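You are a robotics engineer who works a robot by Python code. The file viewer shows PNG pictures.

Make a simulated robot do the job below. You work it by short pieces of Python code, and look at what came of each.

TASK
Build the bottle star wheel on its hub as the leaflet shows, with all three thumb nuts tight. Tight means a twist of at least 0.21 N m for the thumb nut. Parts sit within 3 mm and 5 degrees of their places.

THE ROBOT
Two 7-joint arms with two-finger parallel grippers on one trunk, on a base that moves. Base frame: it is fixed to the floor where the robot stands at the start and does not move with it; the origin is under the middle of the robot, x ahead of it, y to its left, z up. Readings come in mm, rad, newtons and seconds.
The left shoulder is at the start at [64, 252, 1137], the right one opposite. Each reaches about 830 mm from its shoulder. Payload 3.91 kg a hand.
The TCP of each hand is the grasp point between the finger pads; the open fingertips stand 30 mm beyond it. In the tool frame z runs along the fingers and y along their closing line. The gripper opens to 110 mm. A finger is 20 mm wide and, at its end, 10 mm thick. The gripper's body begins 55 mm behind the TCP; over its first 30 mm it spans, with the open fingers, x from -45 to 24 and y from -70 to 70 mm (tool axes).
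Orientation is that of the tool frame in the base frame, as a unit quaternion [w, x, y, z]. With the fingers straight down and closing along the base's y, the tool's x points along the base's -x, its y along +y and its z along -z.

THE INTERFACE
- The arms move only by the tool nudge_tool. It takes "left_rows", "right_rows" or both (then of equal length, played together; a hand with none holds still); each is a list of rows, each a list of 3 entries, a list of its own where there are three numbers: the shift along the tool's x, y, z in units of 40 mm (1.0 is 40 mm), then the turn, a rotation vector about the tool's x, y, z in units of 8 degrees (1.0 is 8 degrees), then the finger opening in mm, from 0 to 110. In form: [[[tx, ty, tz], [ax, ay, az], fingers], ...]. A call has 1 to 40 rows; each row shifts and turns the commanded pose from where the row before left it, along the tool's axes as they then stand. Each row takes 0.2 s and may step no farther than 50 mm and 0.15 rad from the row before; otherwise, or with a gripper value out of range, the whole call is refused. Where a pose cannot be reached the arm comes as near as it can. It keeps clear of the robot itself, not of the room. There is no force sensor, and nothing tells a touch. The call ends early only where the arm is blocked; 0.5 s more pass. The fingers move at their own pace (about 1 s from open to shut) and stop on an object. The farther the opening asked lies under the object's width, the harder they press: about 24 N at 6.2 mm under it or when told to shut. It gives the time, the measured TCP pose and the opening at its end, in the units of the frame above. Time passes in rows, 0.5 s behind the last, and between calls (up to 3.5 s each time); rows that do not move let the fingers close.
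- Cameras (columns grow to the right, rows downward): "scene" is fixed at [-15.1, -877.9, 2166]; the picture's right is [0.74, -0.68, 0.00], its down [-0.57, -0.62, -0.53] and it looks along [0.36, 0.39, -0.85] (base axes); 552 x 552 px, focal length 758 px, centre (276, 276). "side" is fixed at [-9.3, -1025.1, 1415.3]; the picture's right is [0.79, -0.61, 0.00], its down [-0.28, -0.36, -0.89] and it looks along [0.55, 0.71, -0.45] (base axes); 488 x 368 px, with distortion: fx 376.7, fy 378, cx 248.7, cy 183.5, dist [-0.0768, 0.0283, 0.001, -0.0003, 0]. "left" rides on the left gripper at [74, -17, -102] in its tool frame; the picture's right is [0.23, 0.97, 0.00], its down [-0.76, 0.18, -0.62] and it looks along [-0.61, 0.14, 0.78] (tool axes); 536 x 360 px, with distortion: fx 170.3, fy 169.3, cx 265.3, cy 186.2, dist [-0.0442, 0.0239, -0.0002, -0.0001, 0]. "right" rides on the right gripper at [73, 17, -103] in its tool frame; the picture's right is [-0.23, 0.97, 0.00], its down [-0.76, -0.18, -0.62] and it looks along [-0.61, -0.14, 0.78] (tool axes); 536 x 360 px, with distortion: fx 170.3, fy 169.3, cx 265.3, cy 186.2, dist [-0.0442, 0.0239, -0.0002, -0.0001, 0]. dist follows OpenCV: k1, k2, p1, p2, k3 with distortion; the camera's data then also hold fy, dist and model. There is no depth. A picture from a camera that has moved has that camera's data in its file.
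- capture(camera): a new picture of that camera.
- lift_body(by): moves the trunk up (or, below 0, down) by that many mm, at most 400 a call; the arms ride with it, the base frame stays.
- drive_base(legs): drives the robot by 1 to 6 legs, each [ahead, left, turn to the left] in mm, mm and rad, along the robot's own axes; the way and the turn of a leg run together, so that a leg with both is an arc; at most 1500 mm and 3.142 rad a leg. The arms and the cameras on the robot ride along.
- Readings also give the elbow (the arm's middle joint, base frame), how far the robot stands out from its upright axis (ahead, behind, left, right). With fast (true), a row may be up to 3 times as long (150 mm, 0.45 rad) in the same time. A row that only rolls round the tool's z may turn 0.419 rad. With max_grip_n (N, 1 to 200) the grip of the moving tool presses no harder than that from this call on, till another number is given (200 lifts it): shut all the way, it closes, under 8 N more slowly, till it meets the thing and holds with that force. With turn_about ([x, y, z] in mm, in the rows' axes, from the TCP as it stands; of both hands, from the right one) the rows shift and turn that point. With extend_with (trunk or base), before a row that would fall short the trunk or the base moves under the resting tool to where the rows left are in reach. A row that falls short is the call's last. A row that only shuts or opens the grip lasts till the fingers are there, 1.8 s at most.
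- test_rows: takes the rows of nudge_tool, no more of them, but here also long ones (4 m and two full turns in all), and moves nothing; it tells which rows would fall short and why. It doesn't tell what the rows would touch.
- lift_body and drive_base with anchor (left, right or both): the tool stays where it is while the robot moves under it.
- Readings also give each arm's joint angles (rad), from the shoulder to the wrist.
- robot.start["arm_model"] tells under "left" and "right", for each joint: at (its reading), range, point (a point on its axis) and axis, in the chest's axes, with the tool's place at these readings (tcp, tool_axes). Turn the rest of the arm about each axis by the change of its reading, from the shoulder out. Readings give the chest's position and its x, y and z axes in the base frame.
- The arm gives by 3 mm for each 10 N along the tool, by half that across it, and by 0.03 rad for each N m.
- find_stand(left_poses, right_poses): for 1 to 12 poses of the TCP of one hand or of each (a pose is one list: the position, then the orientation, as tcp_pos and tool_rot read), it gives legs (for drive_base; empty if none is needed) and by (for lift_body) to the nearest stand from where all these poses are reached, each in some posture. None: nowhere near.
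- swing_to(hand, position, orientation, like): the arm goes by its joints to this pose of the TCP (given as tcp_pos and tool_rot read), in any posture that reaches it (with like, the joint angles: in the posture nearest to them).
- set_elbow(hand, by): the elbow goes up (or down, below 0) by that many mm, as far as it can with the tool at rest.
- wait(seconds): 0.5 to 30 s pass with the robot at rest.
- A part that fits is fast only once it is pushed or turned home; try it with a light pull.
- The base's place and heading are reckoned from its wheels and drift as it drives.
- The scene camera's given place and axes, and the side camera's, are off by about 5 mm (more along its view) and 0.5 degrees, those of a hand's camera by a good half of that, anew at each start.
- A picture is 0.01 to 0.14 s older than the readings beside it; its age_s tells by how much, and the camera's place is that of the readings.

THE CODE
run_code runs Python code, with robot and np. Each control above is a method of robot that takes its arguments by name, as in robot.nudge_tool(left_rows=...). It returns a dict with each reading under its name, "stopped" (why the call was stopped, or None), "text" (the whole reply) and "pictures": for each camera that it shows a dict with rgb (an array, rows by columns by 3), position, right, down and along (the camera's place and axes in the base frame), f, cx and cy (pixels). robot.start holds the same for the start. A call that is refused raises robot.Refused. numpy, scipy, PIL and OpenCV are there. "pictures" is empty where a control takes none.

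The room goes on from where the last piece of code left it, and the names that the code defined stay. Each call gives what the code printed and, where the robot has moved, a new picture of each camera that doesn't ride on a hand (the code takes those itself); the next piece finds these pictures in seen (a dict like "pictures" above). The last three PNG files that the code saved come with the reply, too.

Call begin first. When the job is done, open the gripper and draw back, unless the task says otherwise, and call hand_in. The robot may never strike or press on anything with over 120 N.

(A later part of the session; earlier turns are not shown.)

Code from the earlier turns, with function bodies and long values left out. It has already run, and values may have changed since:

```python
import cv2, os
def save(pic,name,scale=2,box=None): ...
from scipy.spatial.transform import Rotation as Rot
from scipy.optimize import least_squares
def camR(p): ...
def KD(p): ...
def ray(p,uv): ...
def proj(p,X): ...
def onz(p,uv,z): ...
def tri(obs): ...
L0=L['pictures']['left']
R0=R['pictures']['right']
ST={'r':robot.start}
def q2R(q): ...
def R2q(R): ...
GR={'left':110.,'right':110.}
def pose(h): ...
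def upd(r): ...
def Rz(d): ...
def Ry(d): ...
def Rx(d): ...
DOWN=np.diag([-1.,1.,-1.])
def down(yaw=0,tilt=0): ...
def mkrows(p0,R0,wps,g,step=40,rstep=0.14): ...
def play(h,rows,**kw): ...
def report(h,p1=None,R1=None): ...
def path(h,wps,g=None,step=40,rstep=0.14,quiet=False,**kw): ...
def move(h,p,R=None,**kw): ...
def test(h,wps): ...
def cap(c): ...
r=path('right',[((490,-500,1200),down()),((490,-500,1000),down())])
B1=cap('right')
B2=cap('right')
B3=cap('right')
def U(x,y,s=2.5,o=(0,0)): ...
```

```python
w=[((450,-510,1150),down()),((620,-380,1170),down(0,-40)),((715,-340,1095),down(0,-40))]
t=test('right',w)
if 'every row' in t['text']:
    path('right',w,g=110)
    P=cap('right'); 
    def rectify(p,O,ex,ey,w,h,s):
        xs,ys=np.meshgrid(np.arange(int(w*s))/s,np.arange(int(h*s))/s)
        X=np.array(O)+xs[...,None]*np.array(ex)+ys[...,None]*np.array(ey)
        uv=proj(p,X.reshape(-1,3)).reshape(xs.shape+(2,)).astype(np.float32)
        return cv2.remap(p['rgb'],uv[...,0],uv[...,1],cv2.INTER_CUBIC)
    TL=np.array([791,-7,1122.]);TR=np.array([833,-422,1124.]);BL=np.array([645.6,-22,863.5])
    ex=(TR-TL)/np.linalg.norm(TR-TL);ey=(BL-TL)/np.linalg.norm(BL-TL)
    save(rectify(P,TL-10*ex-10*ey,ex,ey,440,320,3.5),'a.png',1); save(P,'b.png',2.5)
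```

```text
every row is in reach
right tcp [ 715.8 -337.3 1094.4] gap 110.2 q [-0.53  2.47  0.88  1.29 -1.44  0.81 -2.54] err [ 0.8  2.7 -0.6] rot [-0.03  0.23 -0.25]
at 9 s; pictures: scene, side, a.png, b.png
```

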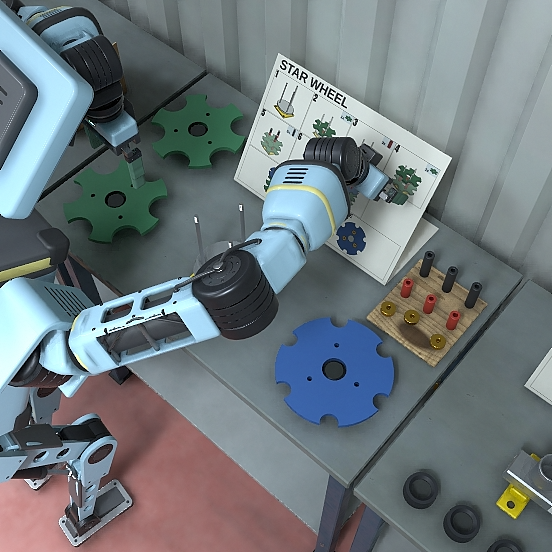

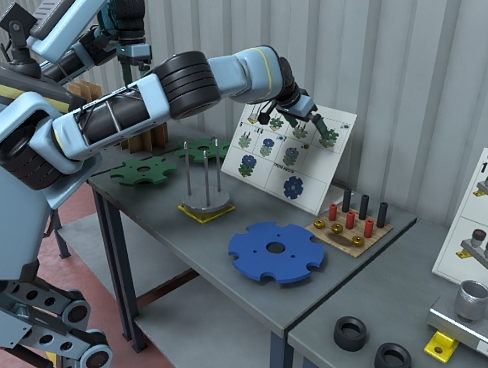

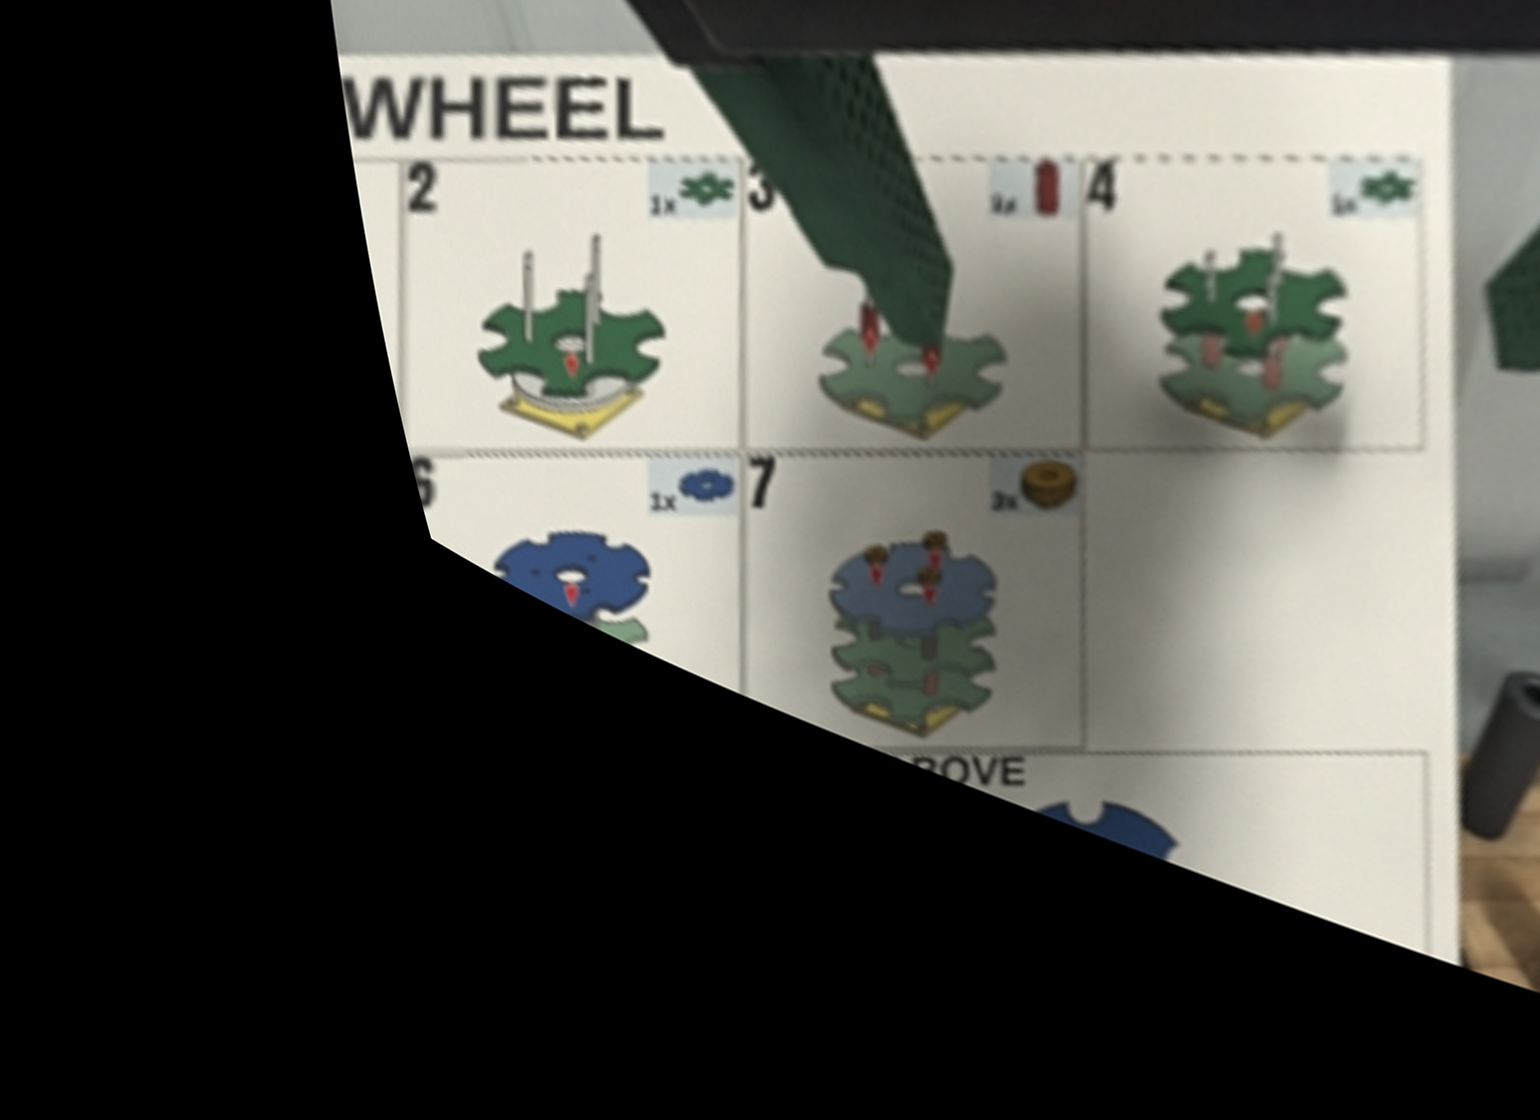

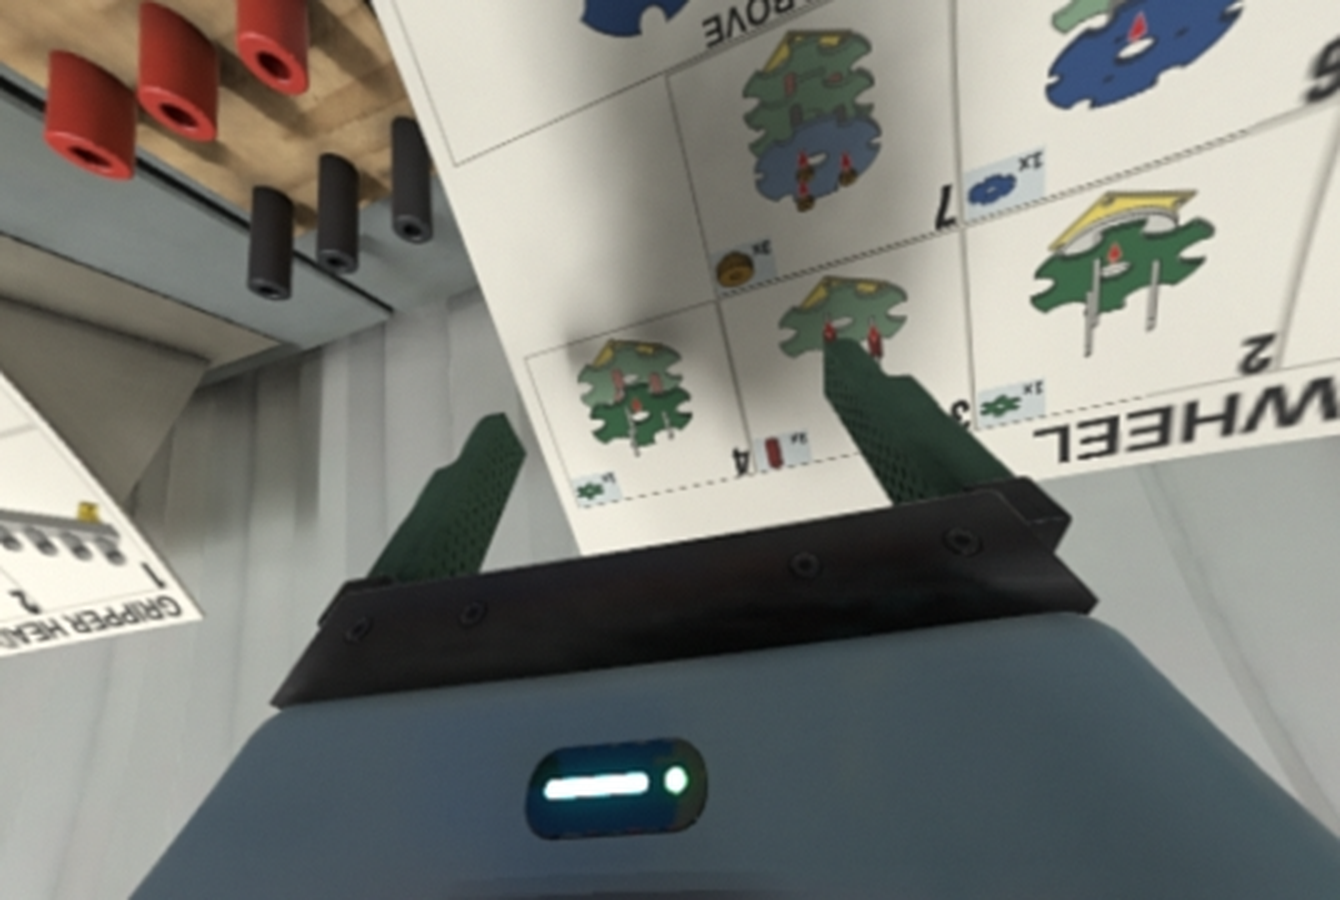

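```python
path('right',[((660,-300,1130),down(0,-30)),((650,-200,1080),down(0,-20))])
P=cap('right'); save(rectify(P,TL-10*ex-10*ey,ex,ey,440,320,3.5),'a.png',1)
path('right',[((640,-330,1150),down(0,-20)),((480,-400,1160),down(-60,10))])
w=[((400,150,1180),down(45,10)),((403,190,1000),down(90,25))]
t=test('left',w)
if 'every row' in t['text']:
    path('left',w)
    G1=cap('left'); save(G1,'b.png',2.5)
```

```text
right tcp [ 649.6 -212.  1083.5] gap 110.2 q [-0.86  2.56  1.52  1.38 -1.64  1.44 -2.35] err [ -0.4 -12.    3.5] rot [ 0.19 -1.2   0.27]
right tcp [ 479.  -400.9 1161.1] gap 110.2 q [-0.38  2.11  1.15  1.49 -1.05  1.84 -1.63] err [-1.  -0.9  1.1] rot [-0.33 -0.02  0.29]
every row is in reach
left tcp [403.4 188.9 999.7] gap 110.1 q [ 2.14  1.09 -1.59  2.2  -1.29  1.2  -0.48] err [ 0.4 -1.1 -0.3] rot [-0.24 -0.04  0.18]
at 17 s; pictures: scene, side, a.png, b.png
```

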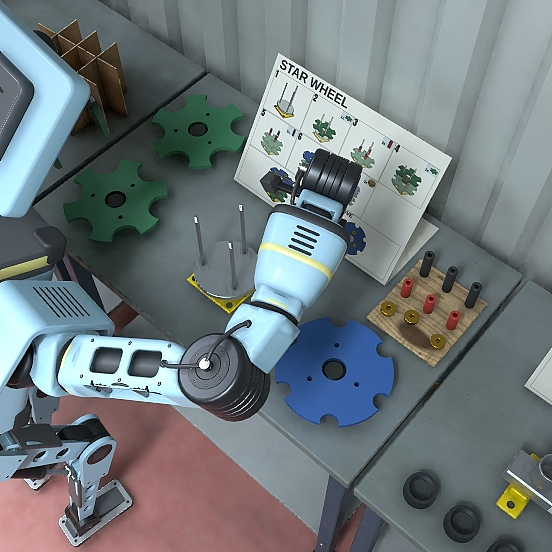

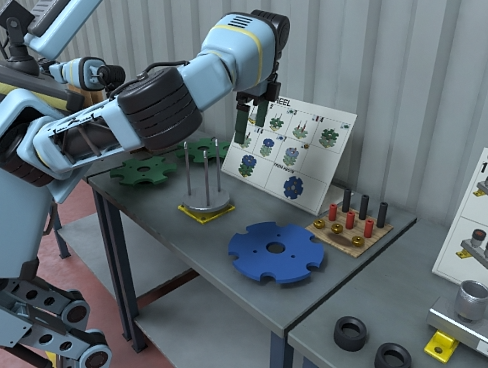

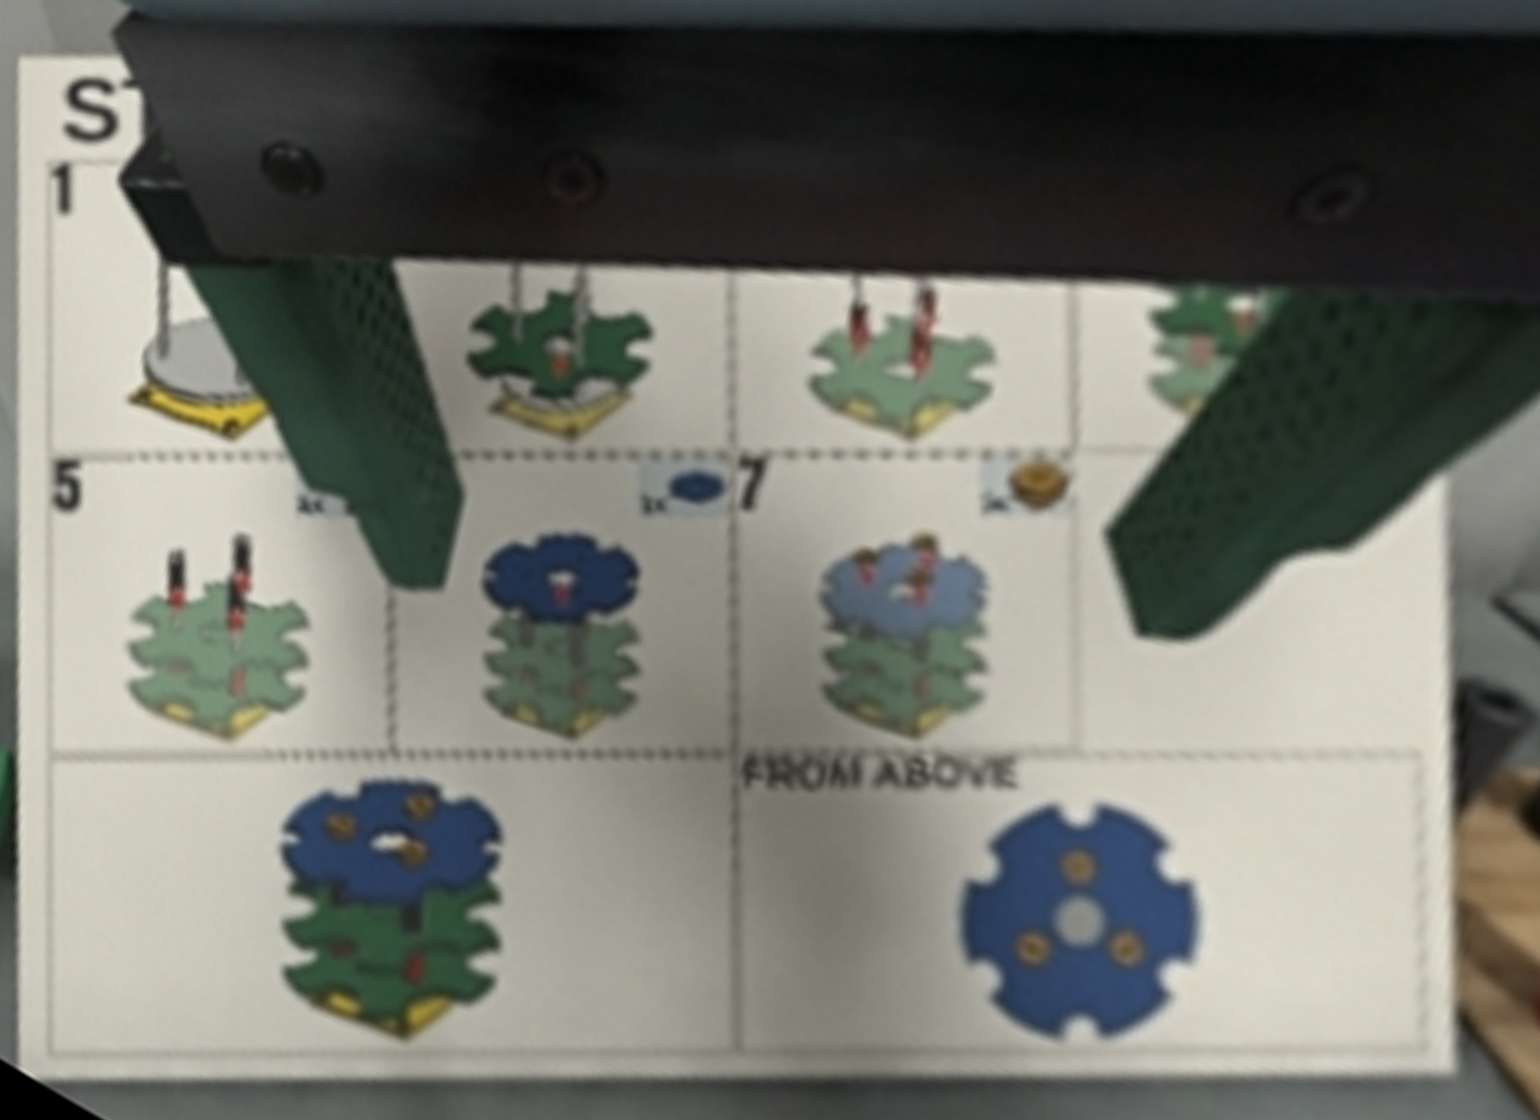

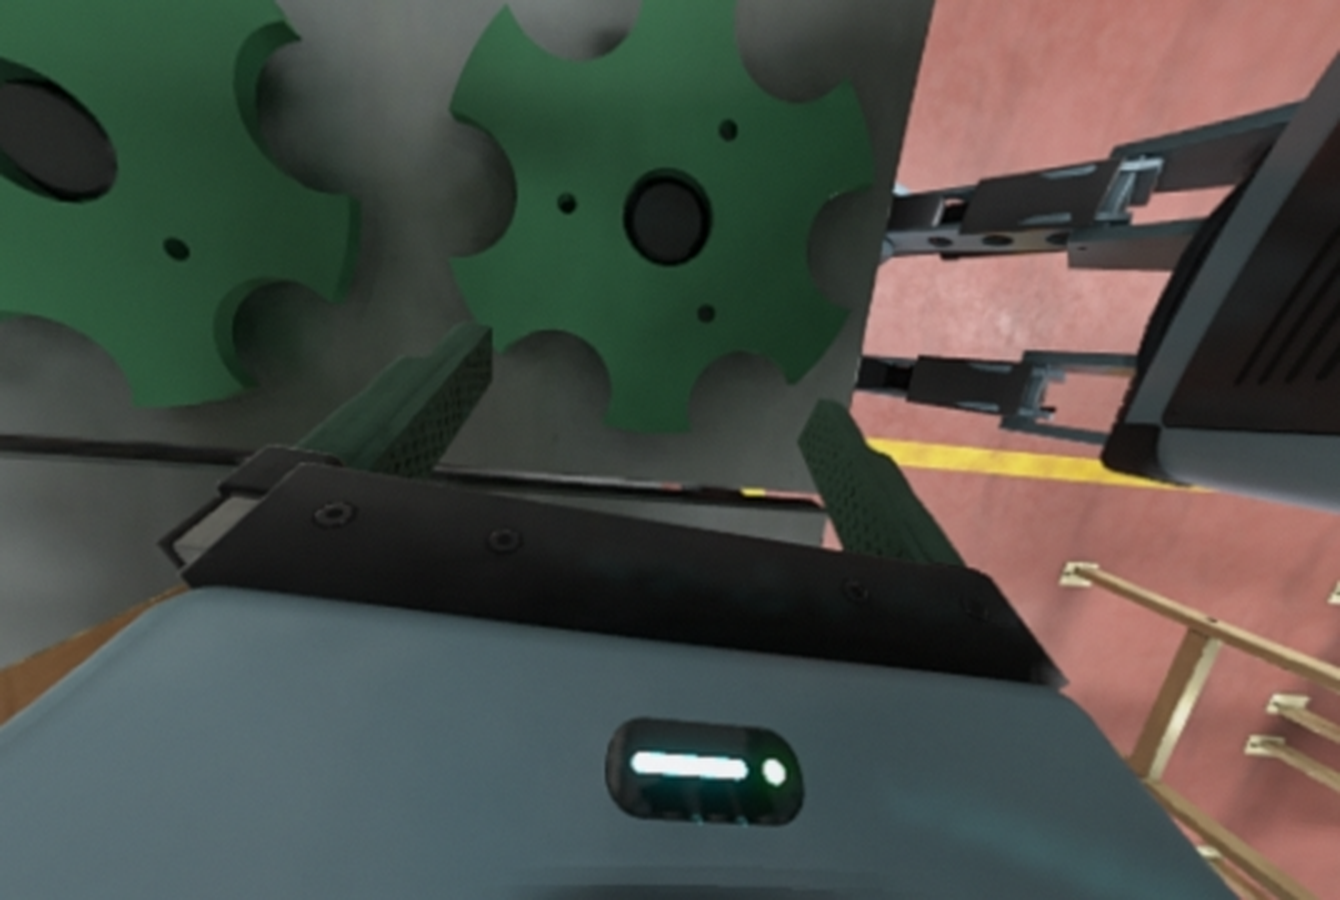

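```python
Sn=seen['scene']
print('card',tri([(L0,U(843,378,2)),(R0,U(1003,264,2))]))
for uv in [(110,137),(85,35),(118,80),(57,35)]: print(onz(Sn,uv,850),onz(Sn,uv,1000))
for uv in [(720,352),(775,320),(850,324),(945,382),(843,378),(770,420)]: print(uv,onz(L0,U(*uv,2),850),onz(L0,U(*uv,2),1000))
def view(h):
    p=cap(h); p['tp'],p['tR']=pose(h); p['hand']=h; return p
VL=[view('left')]
for pp,RR in [((403,150,975),down(90,25)),((450,130,985),down(70,10)),((360,130,990),down(115,15)),((400,100,965),down(90,0)),((440,90,985),down(30,0)),((440,90,990),down(0,0)),((470,60,1000),down(0,15))]:
    move('left',pp,RR); VL.append(view('left'))
def mosaic(ims,n=3):
    ims=[np.asarray(i) for i in ims]
    while len(ims)%n: ims.append(np.zeros_like(ims[0]))
    return np.vstack([np.hstack(ims[i:i+n]) for i in range(0,len(ims),n)])
def top(p,c,z,half=125,s=2):
    return rectify(p,(c[0]+half,c[1]+half,z),(0,-1,0),(-1,0,0),2*half,2*half,s)
save(mosaic([top(p,(403,90),890) for p in VL],4),'a.png',1)
```

```text
card (array([ 177.13, -351.86, 1427.08]), [array([47.8, 44.5]), array([-169.6,  -52. ])])
[524.48 276.18 850.  ] [ 462.98  144.63 1000.  ]
[684.86 605.47 850.  ] [ 605.08  436.39 1000.  ]
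[649.73 415.38 850.  ] [ 573.95  267.97 1000.  ]
[631.96 654.24 850.  ] [ 558.2  479.6 1000. ]
(720, 352) [524.18 297.62 850.  ] [ 445.61  173.69 1000.  ]
(775, 320) [449.92 347.57 850.  ] [ 395.73  207.23 1000.  ]
(850, 324) [428.74 467.99 850.  ] [ 381.51  288.11 1000.  ]
(945, 382) [491.29 724.46 850.  ] [ 423.52  460.36 1000.  ]
(843, 378) [523.85 545.   850.  ] [ 445.38  339.84 1000.  ]
(770, 420) [647.4  488.34 850.  ] [ 528.37  301.78 1000.  ]
left tcp [403.2 149.7 974.5] gap 110.1 q [ 2.15  0.97 -1.67  2.21 -1.36  1.12 -0.39] err [ 0.2 -0.3 -0.5] rot [ 0.09  0.15 -0.45]
left tcp [450.3 132.4 985.9] gap 110.1 q [ 2.21  0.7  -1.68  1.94 -1.33  1.4  -0.7 ] err [0.3 2.4 0.9] rot [ 0.23  0.24 -0.22]
left tcp [360.4 127.6 988.8] gap 110.1 q [ 2.26  0.83 -1.71  2.4  -1.56  1.24  0.45] err [ 0.4 -2.4 -1.2] rot [-0.14 -0.44  0.1 ]
left tcp [398.9 102.8 964.5] gap 110.1 q [ 2.26  0.57 -1.74  2.12 -1.44  1.44 -0.04] err [-1.1  2.8 -0.5] rot [-0.24  0.08  0.16]
left tcp [440.   86.6 986.3] gap 110.1 q [ 2.22  0.5  -1.67  1.93 -1.42  1.51 -1.2 ] err [ 0.  -3.4  1.3] rot [0.19 0.17 0.02]
left tcp [440.3  90.  991. ] gap 110.1 q [ 2.21  0.52 -1.64  1.94 -1.43  1.54 -1.73] err [0.3 0.  1. ] rot [ 0.11 -0.23 -0.11]
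left tcp [ 471.1   61.4 1000.8] gap 110.1 q [ 2.16  0.35 -1.6   1.57 -1.21  1.67 -1.91] err [1.1 1.4 0.8] rot [-0.2   0.17  0.26]
at 26 s; pictures: scene, side, a.png
```

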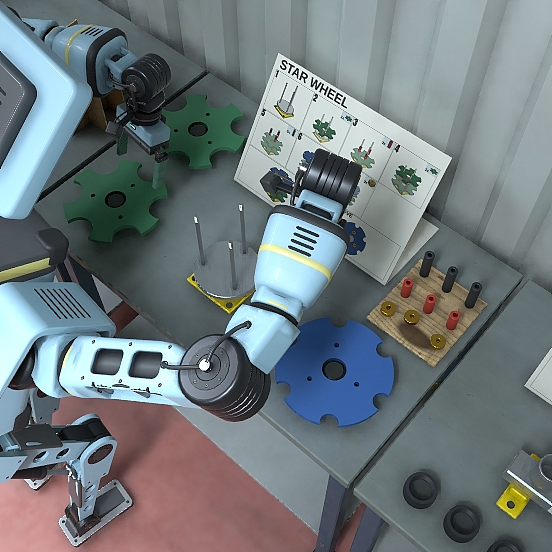

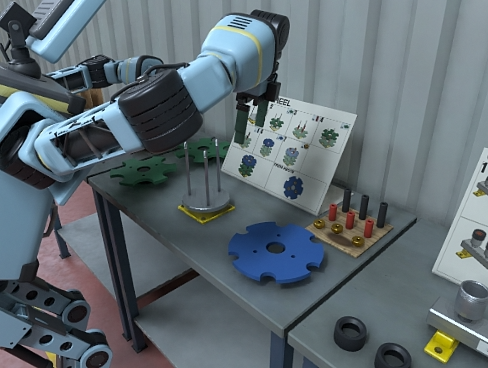

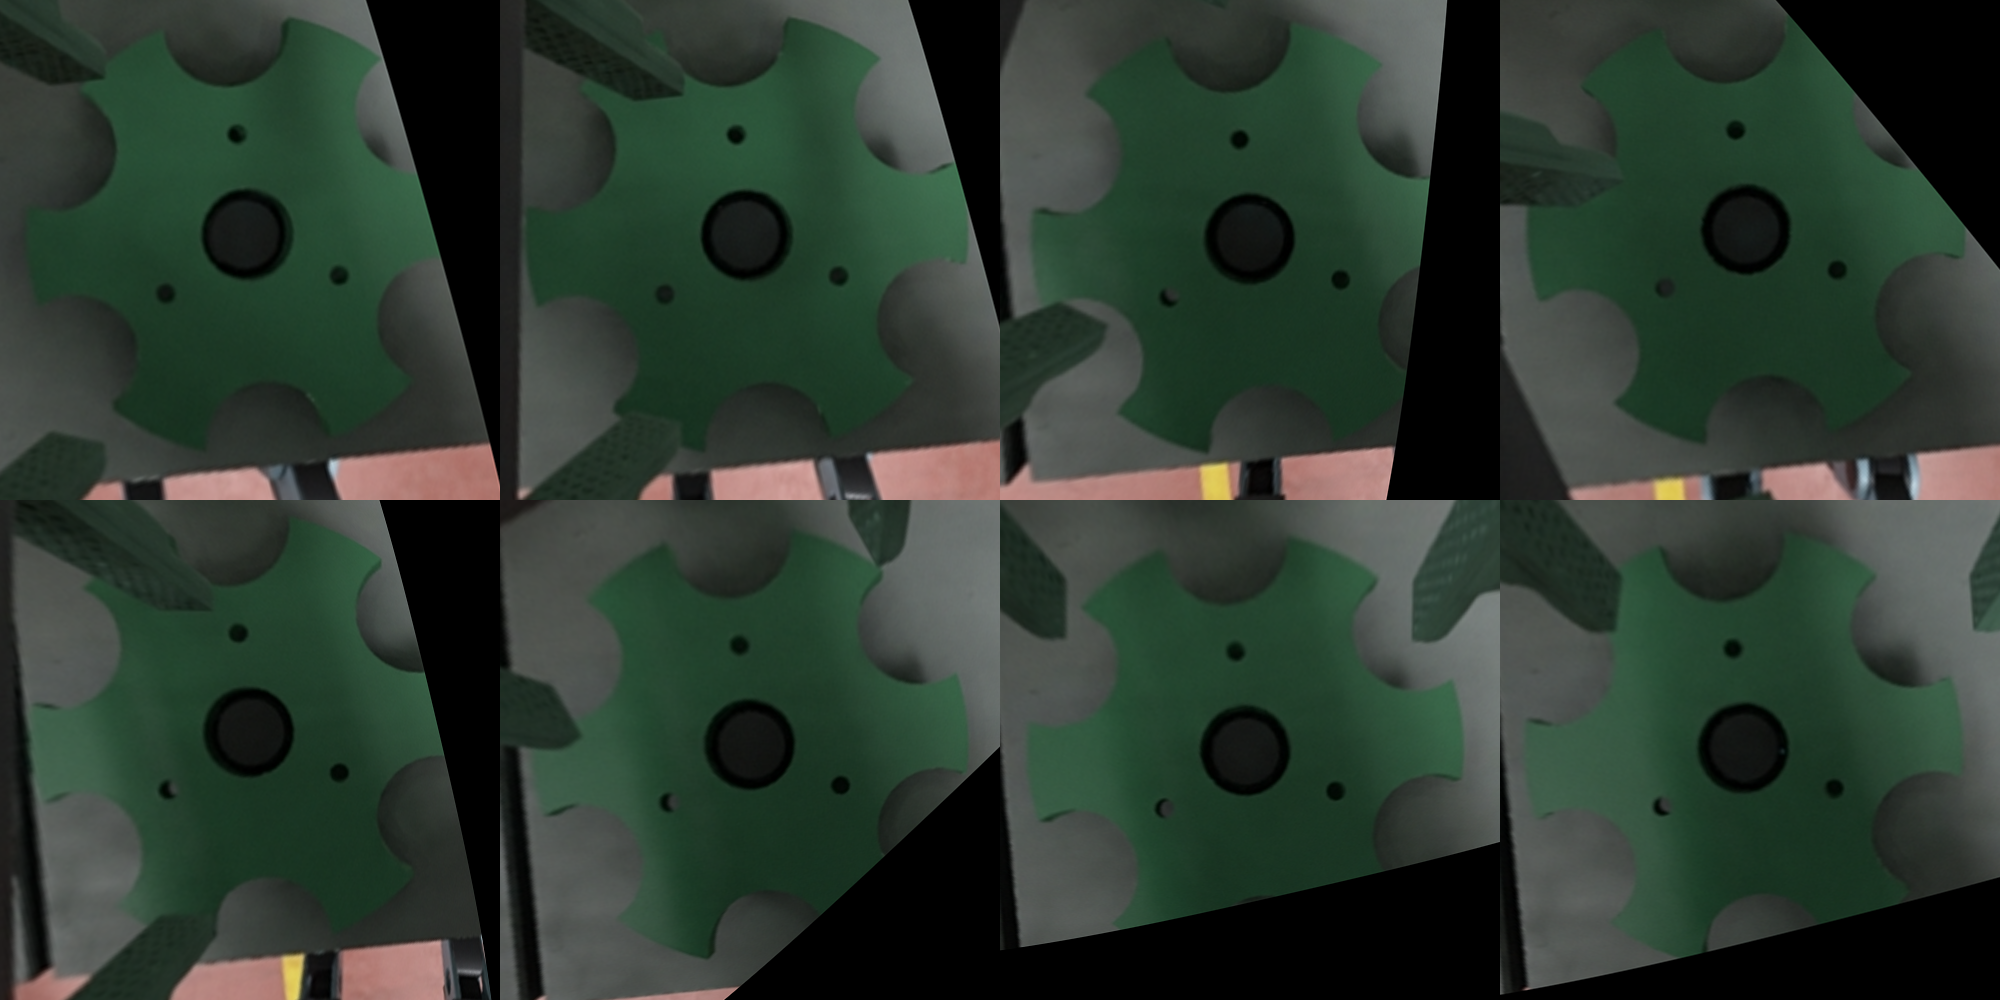

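```python
print(pose('left')[0]); 
for i in range(3):
    upd(robot.wait(seconds=1.0)); c=cap('left'); print(ST['r']['left_tcp_pos'],ST['r']['left_tool_rot'],c['position'],ST['r']['chest position'],ST['r']['robot x, y, heading'])
from scipy import ndimage as ndi
def chan(rgb,kind):
    f=rgb.astype(np.float32)
    if kind=='green': return (f[...,1]-f[...,0])
    if kind=='blue': return (f[...,2]-f[...,0])
    if kind=='red': return (f[...,0]-f[...,1])
    if kind=='gold': return (f[...,0]-f[...,2])
    if kind=='G': return f[...,1]
    if kind=='B': return f[...,2]
    return f.mean(2)
def samp(img,uv): return ndi.map_coordinates(img,[uv[...,1],uv[...,0]],order=3,mode='constant',cval=np.nan)
def circ_edges(p,img,C,r,ex=(1,0,0),ey=(0,1,0),angs=None,win=3,sign=1,mins=2):
    # edge points (pixels) where img rises (sign=1) going outward
    if angs is None: angs=np.radians(np.arange(0,360,10))
    rs=r+np.arange(-win,win+1e-6,0.1)
    d=np.cos(angs)[:,None]*np.array(ex)+np.sin(angs)[:,None]*np.array(ey)
    X=np.array(C)+rs[None,:,None]*d[:,None,:]
    uv=proj(p,X.reshape(-1,3)).reshape(len(angs),len(rs),2)
    v=samp(img,uv); g=sign*ndi.gaussian_filter1d(v,4,axis=1,order=1,mode='nearest')*10
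    out=[];aa=[];st=[]
    for i in range(len(angs)):
        if np.isnan(g[i]).any(): continue
        k=np.argmax(g[i])
        if 2<k<len(rs)-3 and g[i,k]>mins: out.append(uv[i,k]);aa.append(angs[i]);st.append(g[i,k])
    return np.array(out).reshape(-1,2),np.array(aa),np.array(st)
def fitc(P2,r0=None):
    c0=P2.mean(0); 
    f=lambda x: np.linalg.norm(P2-x[:2],axis=1)-(x[2] if r0 is None else r0)
    s=least_squares(f,[*c0,np.linalg.norm(P2-c0,axis=1).mean()],loss='soft_l1',f_scale=0.2)
    return s.x,np.std(s.fun)
def findcirc(p,kind,c,z,r,wins=(3,2),sign=1,mins=1.5):
    img=chan(p['rgb'],kind); c=np.array(c[:2],float)
    for w_ in wins:
        uv,_,_=circ_edges(p,img,[*c,z],r,win=w_,sign=sign,mins=mins)
        if len(uv)<10: return None
        x,sd=fitc(onz(p,uv,z)[:,:2]); c=x[:2]
    return x,sd,len(uv)
guess=[(247,234),(746,235),(1249,239),(1746,229),(248,732),(749,744),(1245,750),(1743,748)]
OBS=[]
for i,(p,gq) in enumerate(zip(VL,guess)):
    c=np.array([403+125-(gq[1]%500)/2,90+125-(gq[0]%500)/2])
    res=findcirc(p,'green',c,890,22); o={'c':proj(p,[*res[0][:2],890])}; s=f"{i} {res[0]} {res[1]:.2f}"
    for k in range(3):
        a=np.radians(5.8+120*k)
        rr=findcirc(p,'green',res[0][:2]+50*np.array([np.cos(a),np.sin(a)]),890,4.6); o[k]=proj(p,[*rr[0][:2],890]); s+=f" | {rr[0]} {rr[1]:.2f}"
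    print(s); OBS.append(o)
```

```text
[ 471.1   61.4 1000.8]
[470.9, 62.2, 1000.5] [-0.131, -0.002, 0.991, 0.0] [ 424.6   43.4 1118.1] [46.0, 0.8, 1145.9] [0.4, 2.0, -0.001]
[470.9, 62.3, 1000.5] [-0.131, -0.002, 0.991, 0.0] [ 424.7   43.5 1118. ] [46.1, 0.8, 1145.9] [0.4, 2.0, -0.001]
[470.9, 62.2, 1000.5] [-0.131, -0.002, 0.991, 0.0] [ 424.6   43.4 1118. ] [46.1, 0.8, 1145.9] [0.4, 2.0, -0.001]
0 [411.26  91.37  22.41] 0.44 | [461.22  96.59   3.88] 0.28 | [381.9  132.46   3.98] 0.33 | [390.22  45.71   4.3 ] 0.31
1 [410.84  91.89  22.01] 0.60 | [461.01  96.91   4.24] 0.23 | [381.2  132.62   4.33] 0.36 | [390.2   46.16   4.34] 0.20
2 [408.68  90.35  22.02] 0.40 | [458.52  95.27   3.85] 0.34 | [379.72 130.65   4.42] 0.36 | [388.25  44.9    4.42] 0.42
3 [413.56  92.38  21.85] 0.34 | [463.24  97.36   4.49] 0.33 | [384.36 132.46   4.54] 0.27 | [393.28  46.42   4.19] 0.43
4 [412.12  91.18  22.09] 0.37 | [461.66  96.16   4.6 ] 0.39 | [382.92 130.36   4.05] 0.37 | [391.92  45.61   4.28] 0.31
5 [405.85  90.62  21.92] 0.34 | [454.91  95.82   4.  ] 0.58 | [377.11 130.27   4.17] 0.38 | [385.37  44.88   4.06] 0.28
6 [402.86  92.48  21.86] 0.43 | [451.88  97.36   4.03] 0.32 | [374.05 132.94   4.5 ] 0.22 | [382.45  47.39   4.12] 0.31
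7 [404.05  93.69  22.02] 0.34 | [453.29  98.21   3.94] 0.36 | [375.16 133.67   4.09] 0.19 | [384.39  48.3    4.04] 0.35
at 29 s; pictures: scene, side
```

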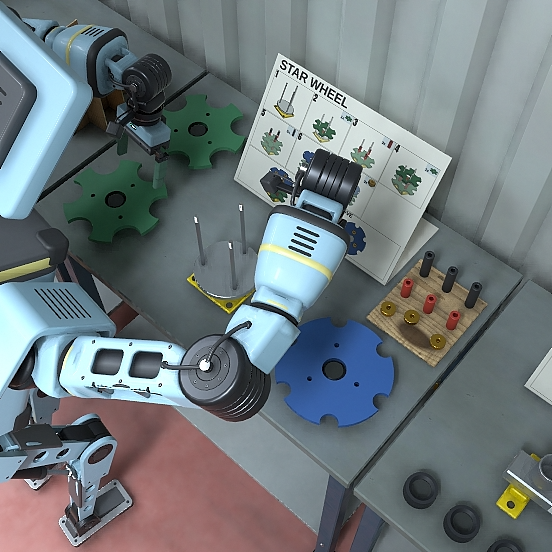

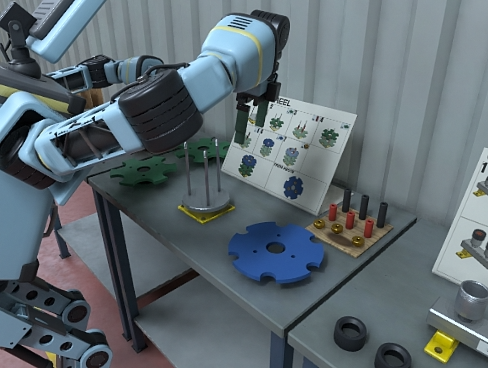

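```python
CAL={'left':np.zeros(6),'right':np.zeros(6)}
def corr(p,x=None):
    x=CAL[p['hand']] if x is None else x
    M=camR(p).T; u,_,vt=np.linalg.svd(M); M=u@vt
    q=dict(p); q['position']=np.array(p['position'])+M@x[:3]
    M2=M@Rot.from_rotvec(np.radians(x[3:6])).as_matrix()
    q['right'],q['down'],q['along']=M2.T; return q
def platepts(c,yaw,rh=50):
    d={'c':np.array(c,float)}
    for k in range(3):
        a=np.radians(yaw+120*k); d[k]=np.array(c)+rh*np.array([np.cos(a),np.sin(a),0])
    return d
def resid(x):
    pts=platepts(x[6:9],x[9],x[10]); r=[]
    for p,o in zip(VL,OBS):
        q=corr(p,x[:6])
        for k in o: r+=list((proj(q,pts[k])-o[k])/0.5)
    return np.r_[r,x[:3]/3,x[3:6]/0.4]
s=least_squares(resid,[0,0,0,0,0,0,405,92,890,6,50])
print(s.x); print(np.sqrt(np.diag(np.linalg.inv(s.jac.T@s.jac)))); print(s.fun[:-6].reshape(len(VL),-1)*0.5)
for p in VL: print(np.array(p['position'])-(p['tp']+p['tR']@[74,-17,-102]),p['age_s'])
```

```text
[  2.33   0.99   7.74  -0.2    0.09  -0.58 408.44  95.47 886.84   6.38  49.08]
[0.89 1.24 1.3  0.27 0.26 0.23 0.19 0.21 0.72 0.29 0.29]
[[ 0.18 -0.24  0.42 -0.31  0.17 -0.66 -0.22 -0.41]
 [-0.5  -0.24 -0.19 -0.11 -0.73 -0.4  -0.6  -0.29]
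 [-0.43  0.18 -0.15  0.26 -0.23  0.2  -0.47  0.17]
 [-0.06  0.38 -0.    0.55 -0.21  0.51 -0.24  0.84]
 [ 0.46 -0.52  0.59 -0.49  0.13  0.28  0.64 -0.31]
 [ 0.26 -0.25 -0.02 -0.19  0.88 -0.06  0.49  0.22]
 [ 0.1   0.31  0.19  0.44 -0.    0.03 -0.04  0.49]
 [-0.37  0.05 -0.04  0.37  0.12 -0.14 -0.33 -0.71]]
[0.22 0.58 1.77] 0.071
[-0.33  0.79  2.47] 0.089
[-0.55 -0.4   1.32] 0.091
[-0.91 -0.38  1.08] 0.093
[-0.35 -0.78  2.11] 0.062
[0.37 1.48 1.81] 0.081
[-0.16  0.86  0.33] 0.083
[-1.15  1.6  -0.27] 0.068
at 29 s; pictures: none, as the robot has not moved
```

```python
import time
def view(h,wait=1.0):
    if wait: upd(robot.wait(seconds=wait))
    p=cap(h); p['tp'],p['tR']=pose(h); p['hand']=h; p['gap']=ST['r'][h+'_finger_gap']; return p
VR=[]
for pp,RR in [((470,-560,1040),down(-90,20)),((470,-570,965),down(-90,30)),((450,-520,960),down(-140,5)),((440,-500,965),down(-180,0)),((490,-530,950),down(-80,0)),((510,-540,975),down(-45,15)),((490,-500,960),down(-10,-10)),((450,-500,1020),down(-10,-20))]:
    move('right',pp,RR); VR.append(view('right'))
save(mosaic([top(p,(470,-501),889) for p in VR],4),'a.png',1)
path('right',[((460,-450,1130),down(-60,10)),((468,-300,1120),down(-90,25))])
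HR=[view('right')]
save(HR[0],'b.png',3)
```

```text
right tcp [ 471.2 -560.1 1039.1] gap 110.2 q [-0.48  1.86  0.98  1.22 -1.07  1.68 -1.64] err [ 1.2 -0.1 -0.9] rot [ 0.11  0.41 -0.01]
right tcp [ 468.4 -570.7  965.7] gap 110.2 q [-0.69  1.85  0.96  1.1  -0.86  1.56 -1.84] err [-1.6 -0.7  0.7] rot [-0.08 -0.31 -0.42]
right tcp [ 450.4 -519.2  960.5] gap 110.2 q [-0.46  1.71  0.9   1.71 -1.45  1.44 -0.45] err [0.4 0.8 0.5] rot [ 0.28 -0.39 -0.19]
right tcp [ 439.6 -498.2  965.7] gap 110.2 q [-0.43  1.75  0.88  1.78 -1.47  1.52  0.35] err [-0.4  1.8  0.7] rot [-0.    0.11 -0.34]
right tcp [ 490.  -531.4  950.4] gap 110.2 q [-0.55  1.91  0.87  1.5  -1.38  1.41 -1.56] err [ 0.  -1.4  0.4] rot [0.24 0.1  0.14]
right tcp [ 510.3 -539.8  974.7] gap 110.2 q [-0.72  2.08  0.98  1.09 -1.11  1.64 -2.41] err [ 0.3  0.2 -0.3] rot [ 0.09 -0.11  0.03]
right tcp [ 488.1 -499.1  959.9] gap 110.2 q [-0.58  1.8   0.99  1.73 -1.57  1.33 -2.61] err [-1.9  0.9 -0.1] rot [-0.45 -0.2   0.41]
right tcp [ 452.9 -500.4 1021.2] gap 110.2 q [-0.4   1.59  1.06  1.96 -1.68  1.45 -2.56] err [ 2.9 -0.4  1.2] rot [0.25 0.09 0.02]
right tcp [ 465.3 -299.8 1119.4] gap 110.2 q [-0.38  2.04  1.14  1.78 -0.88  1.46 -0.93] err [-2.7  0.2 -0.6] rot [-0.09  0.22  0.13]
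at 54 s; pictures: scene, side, a.png, b.png
```

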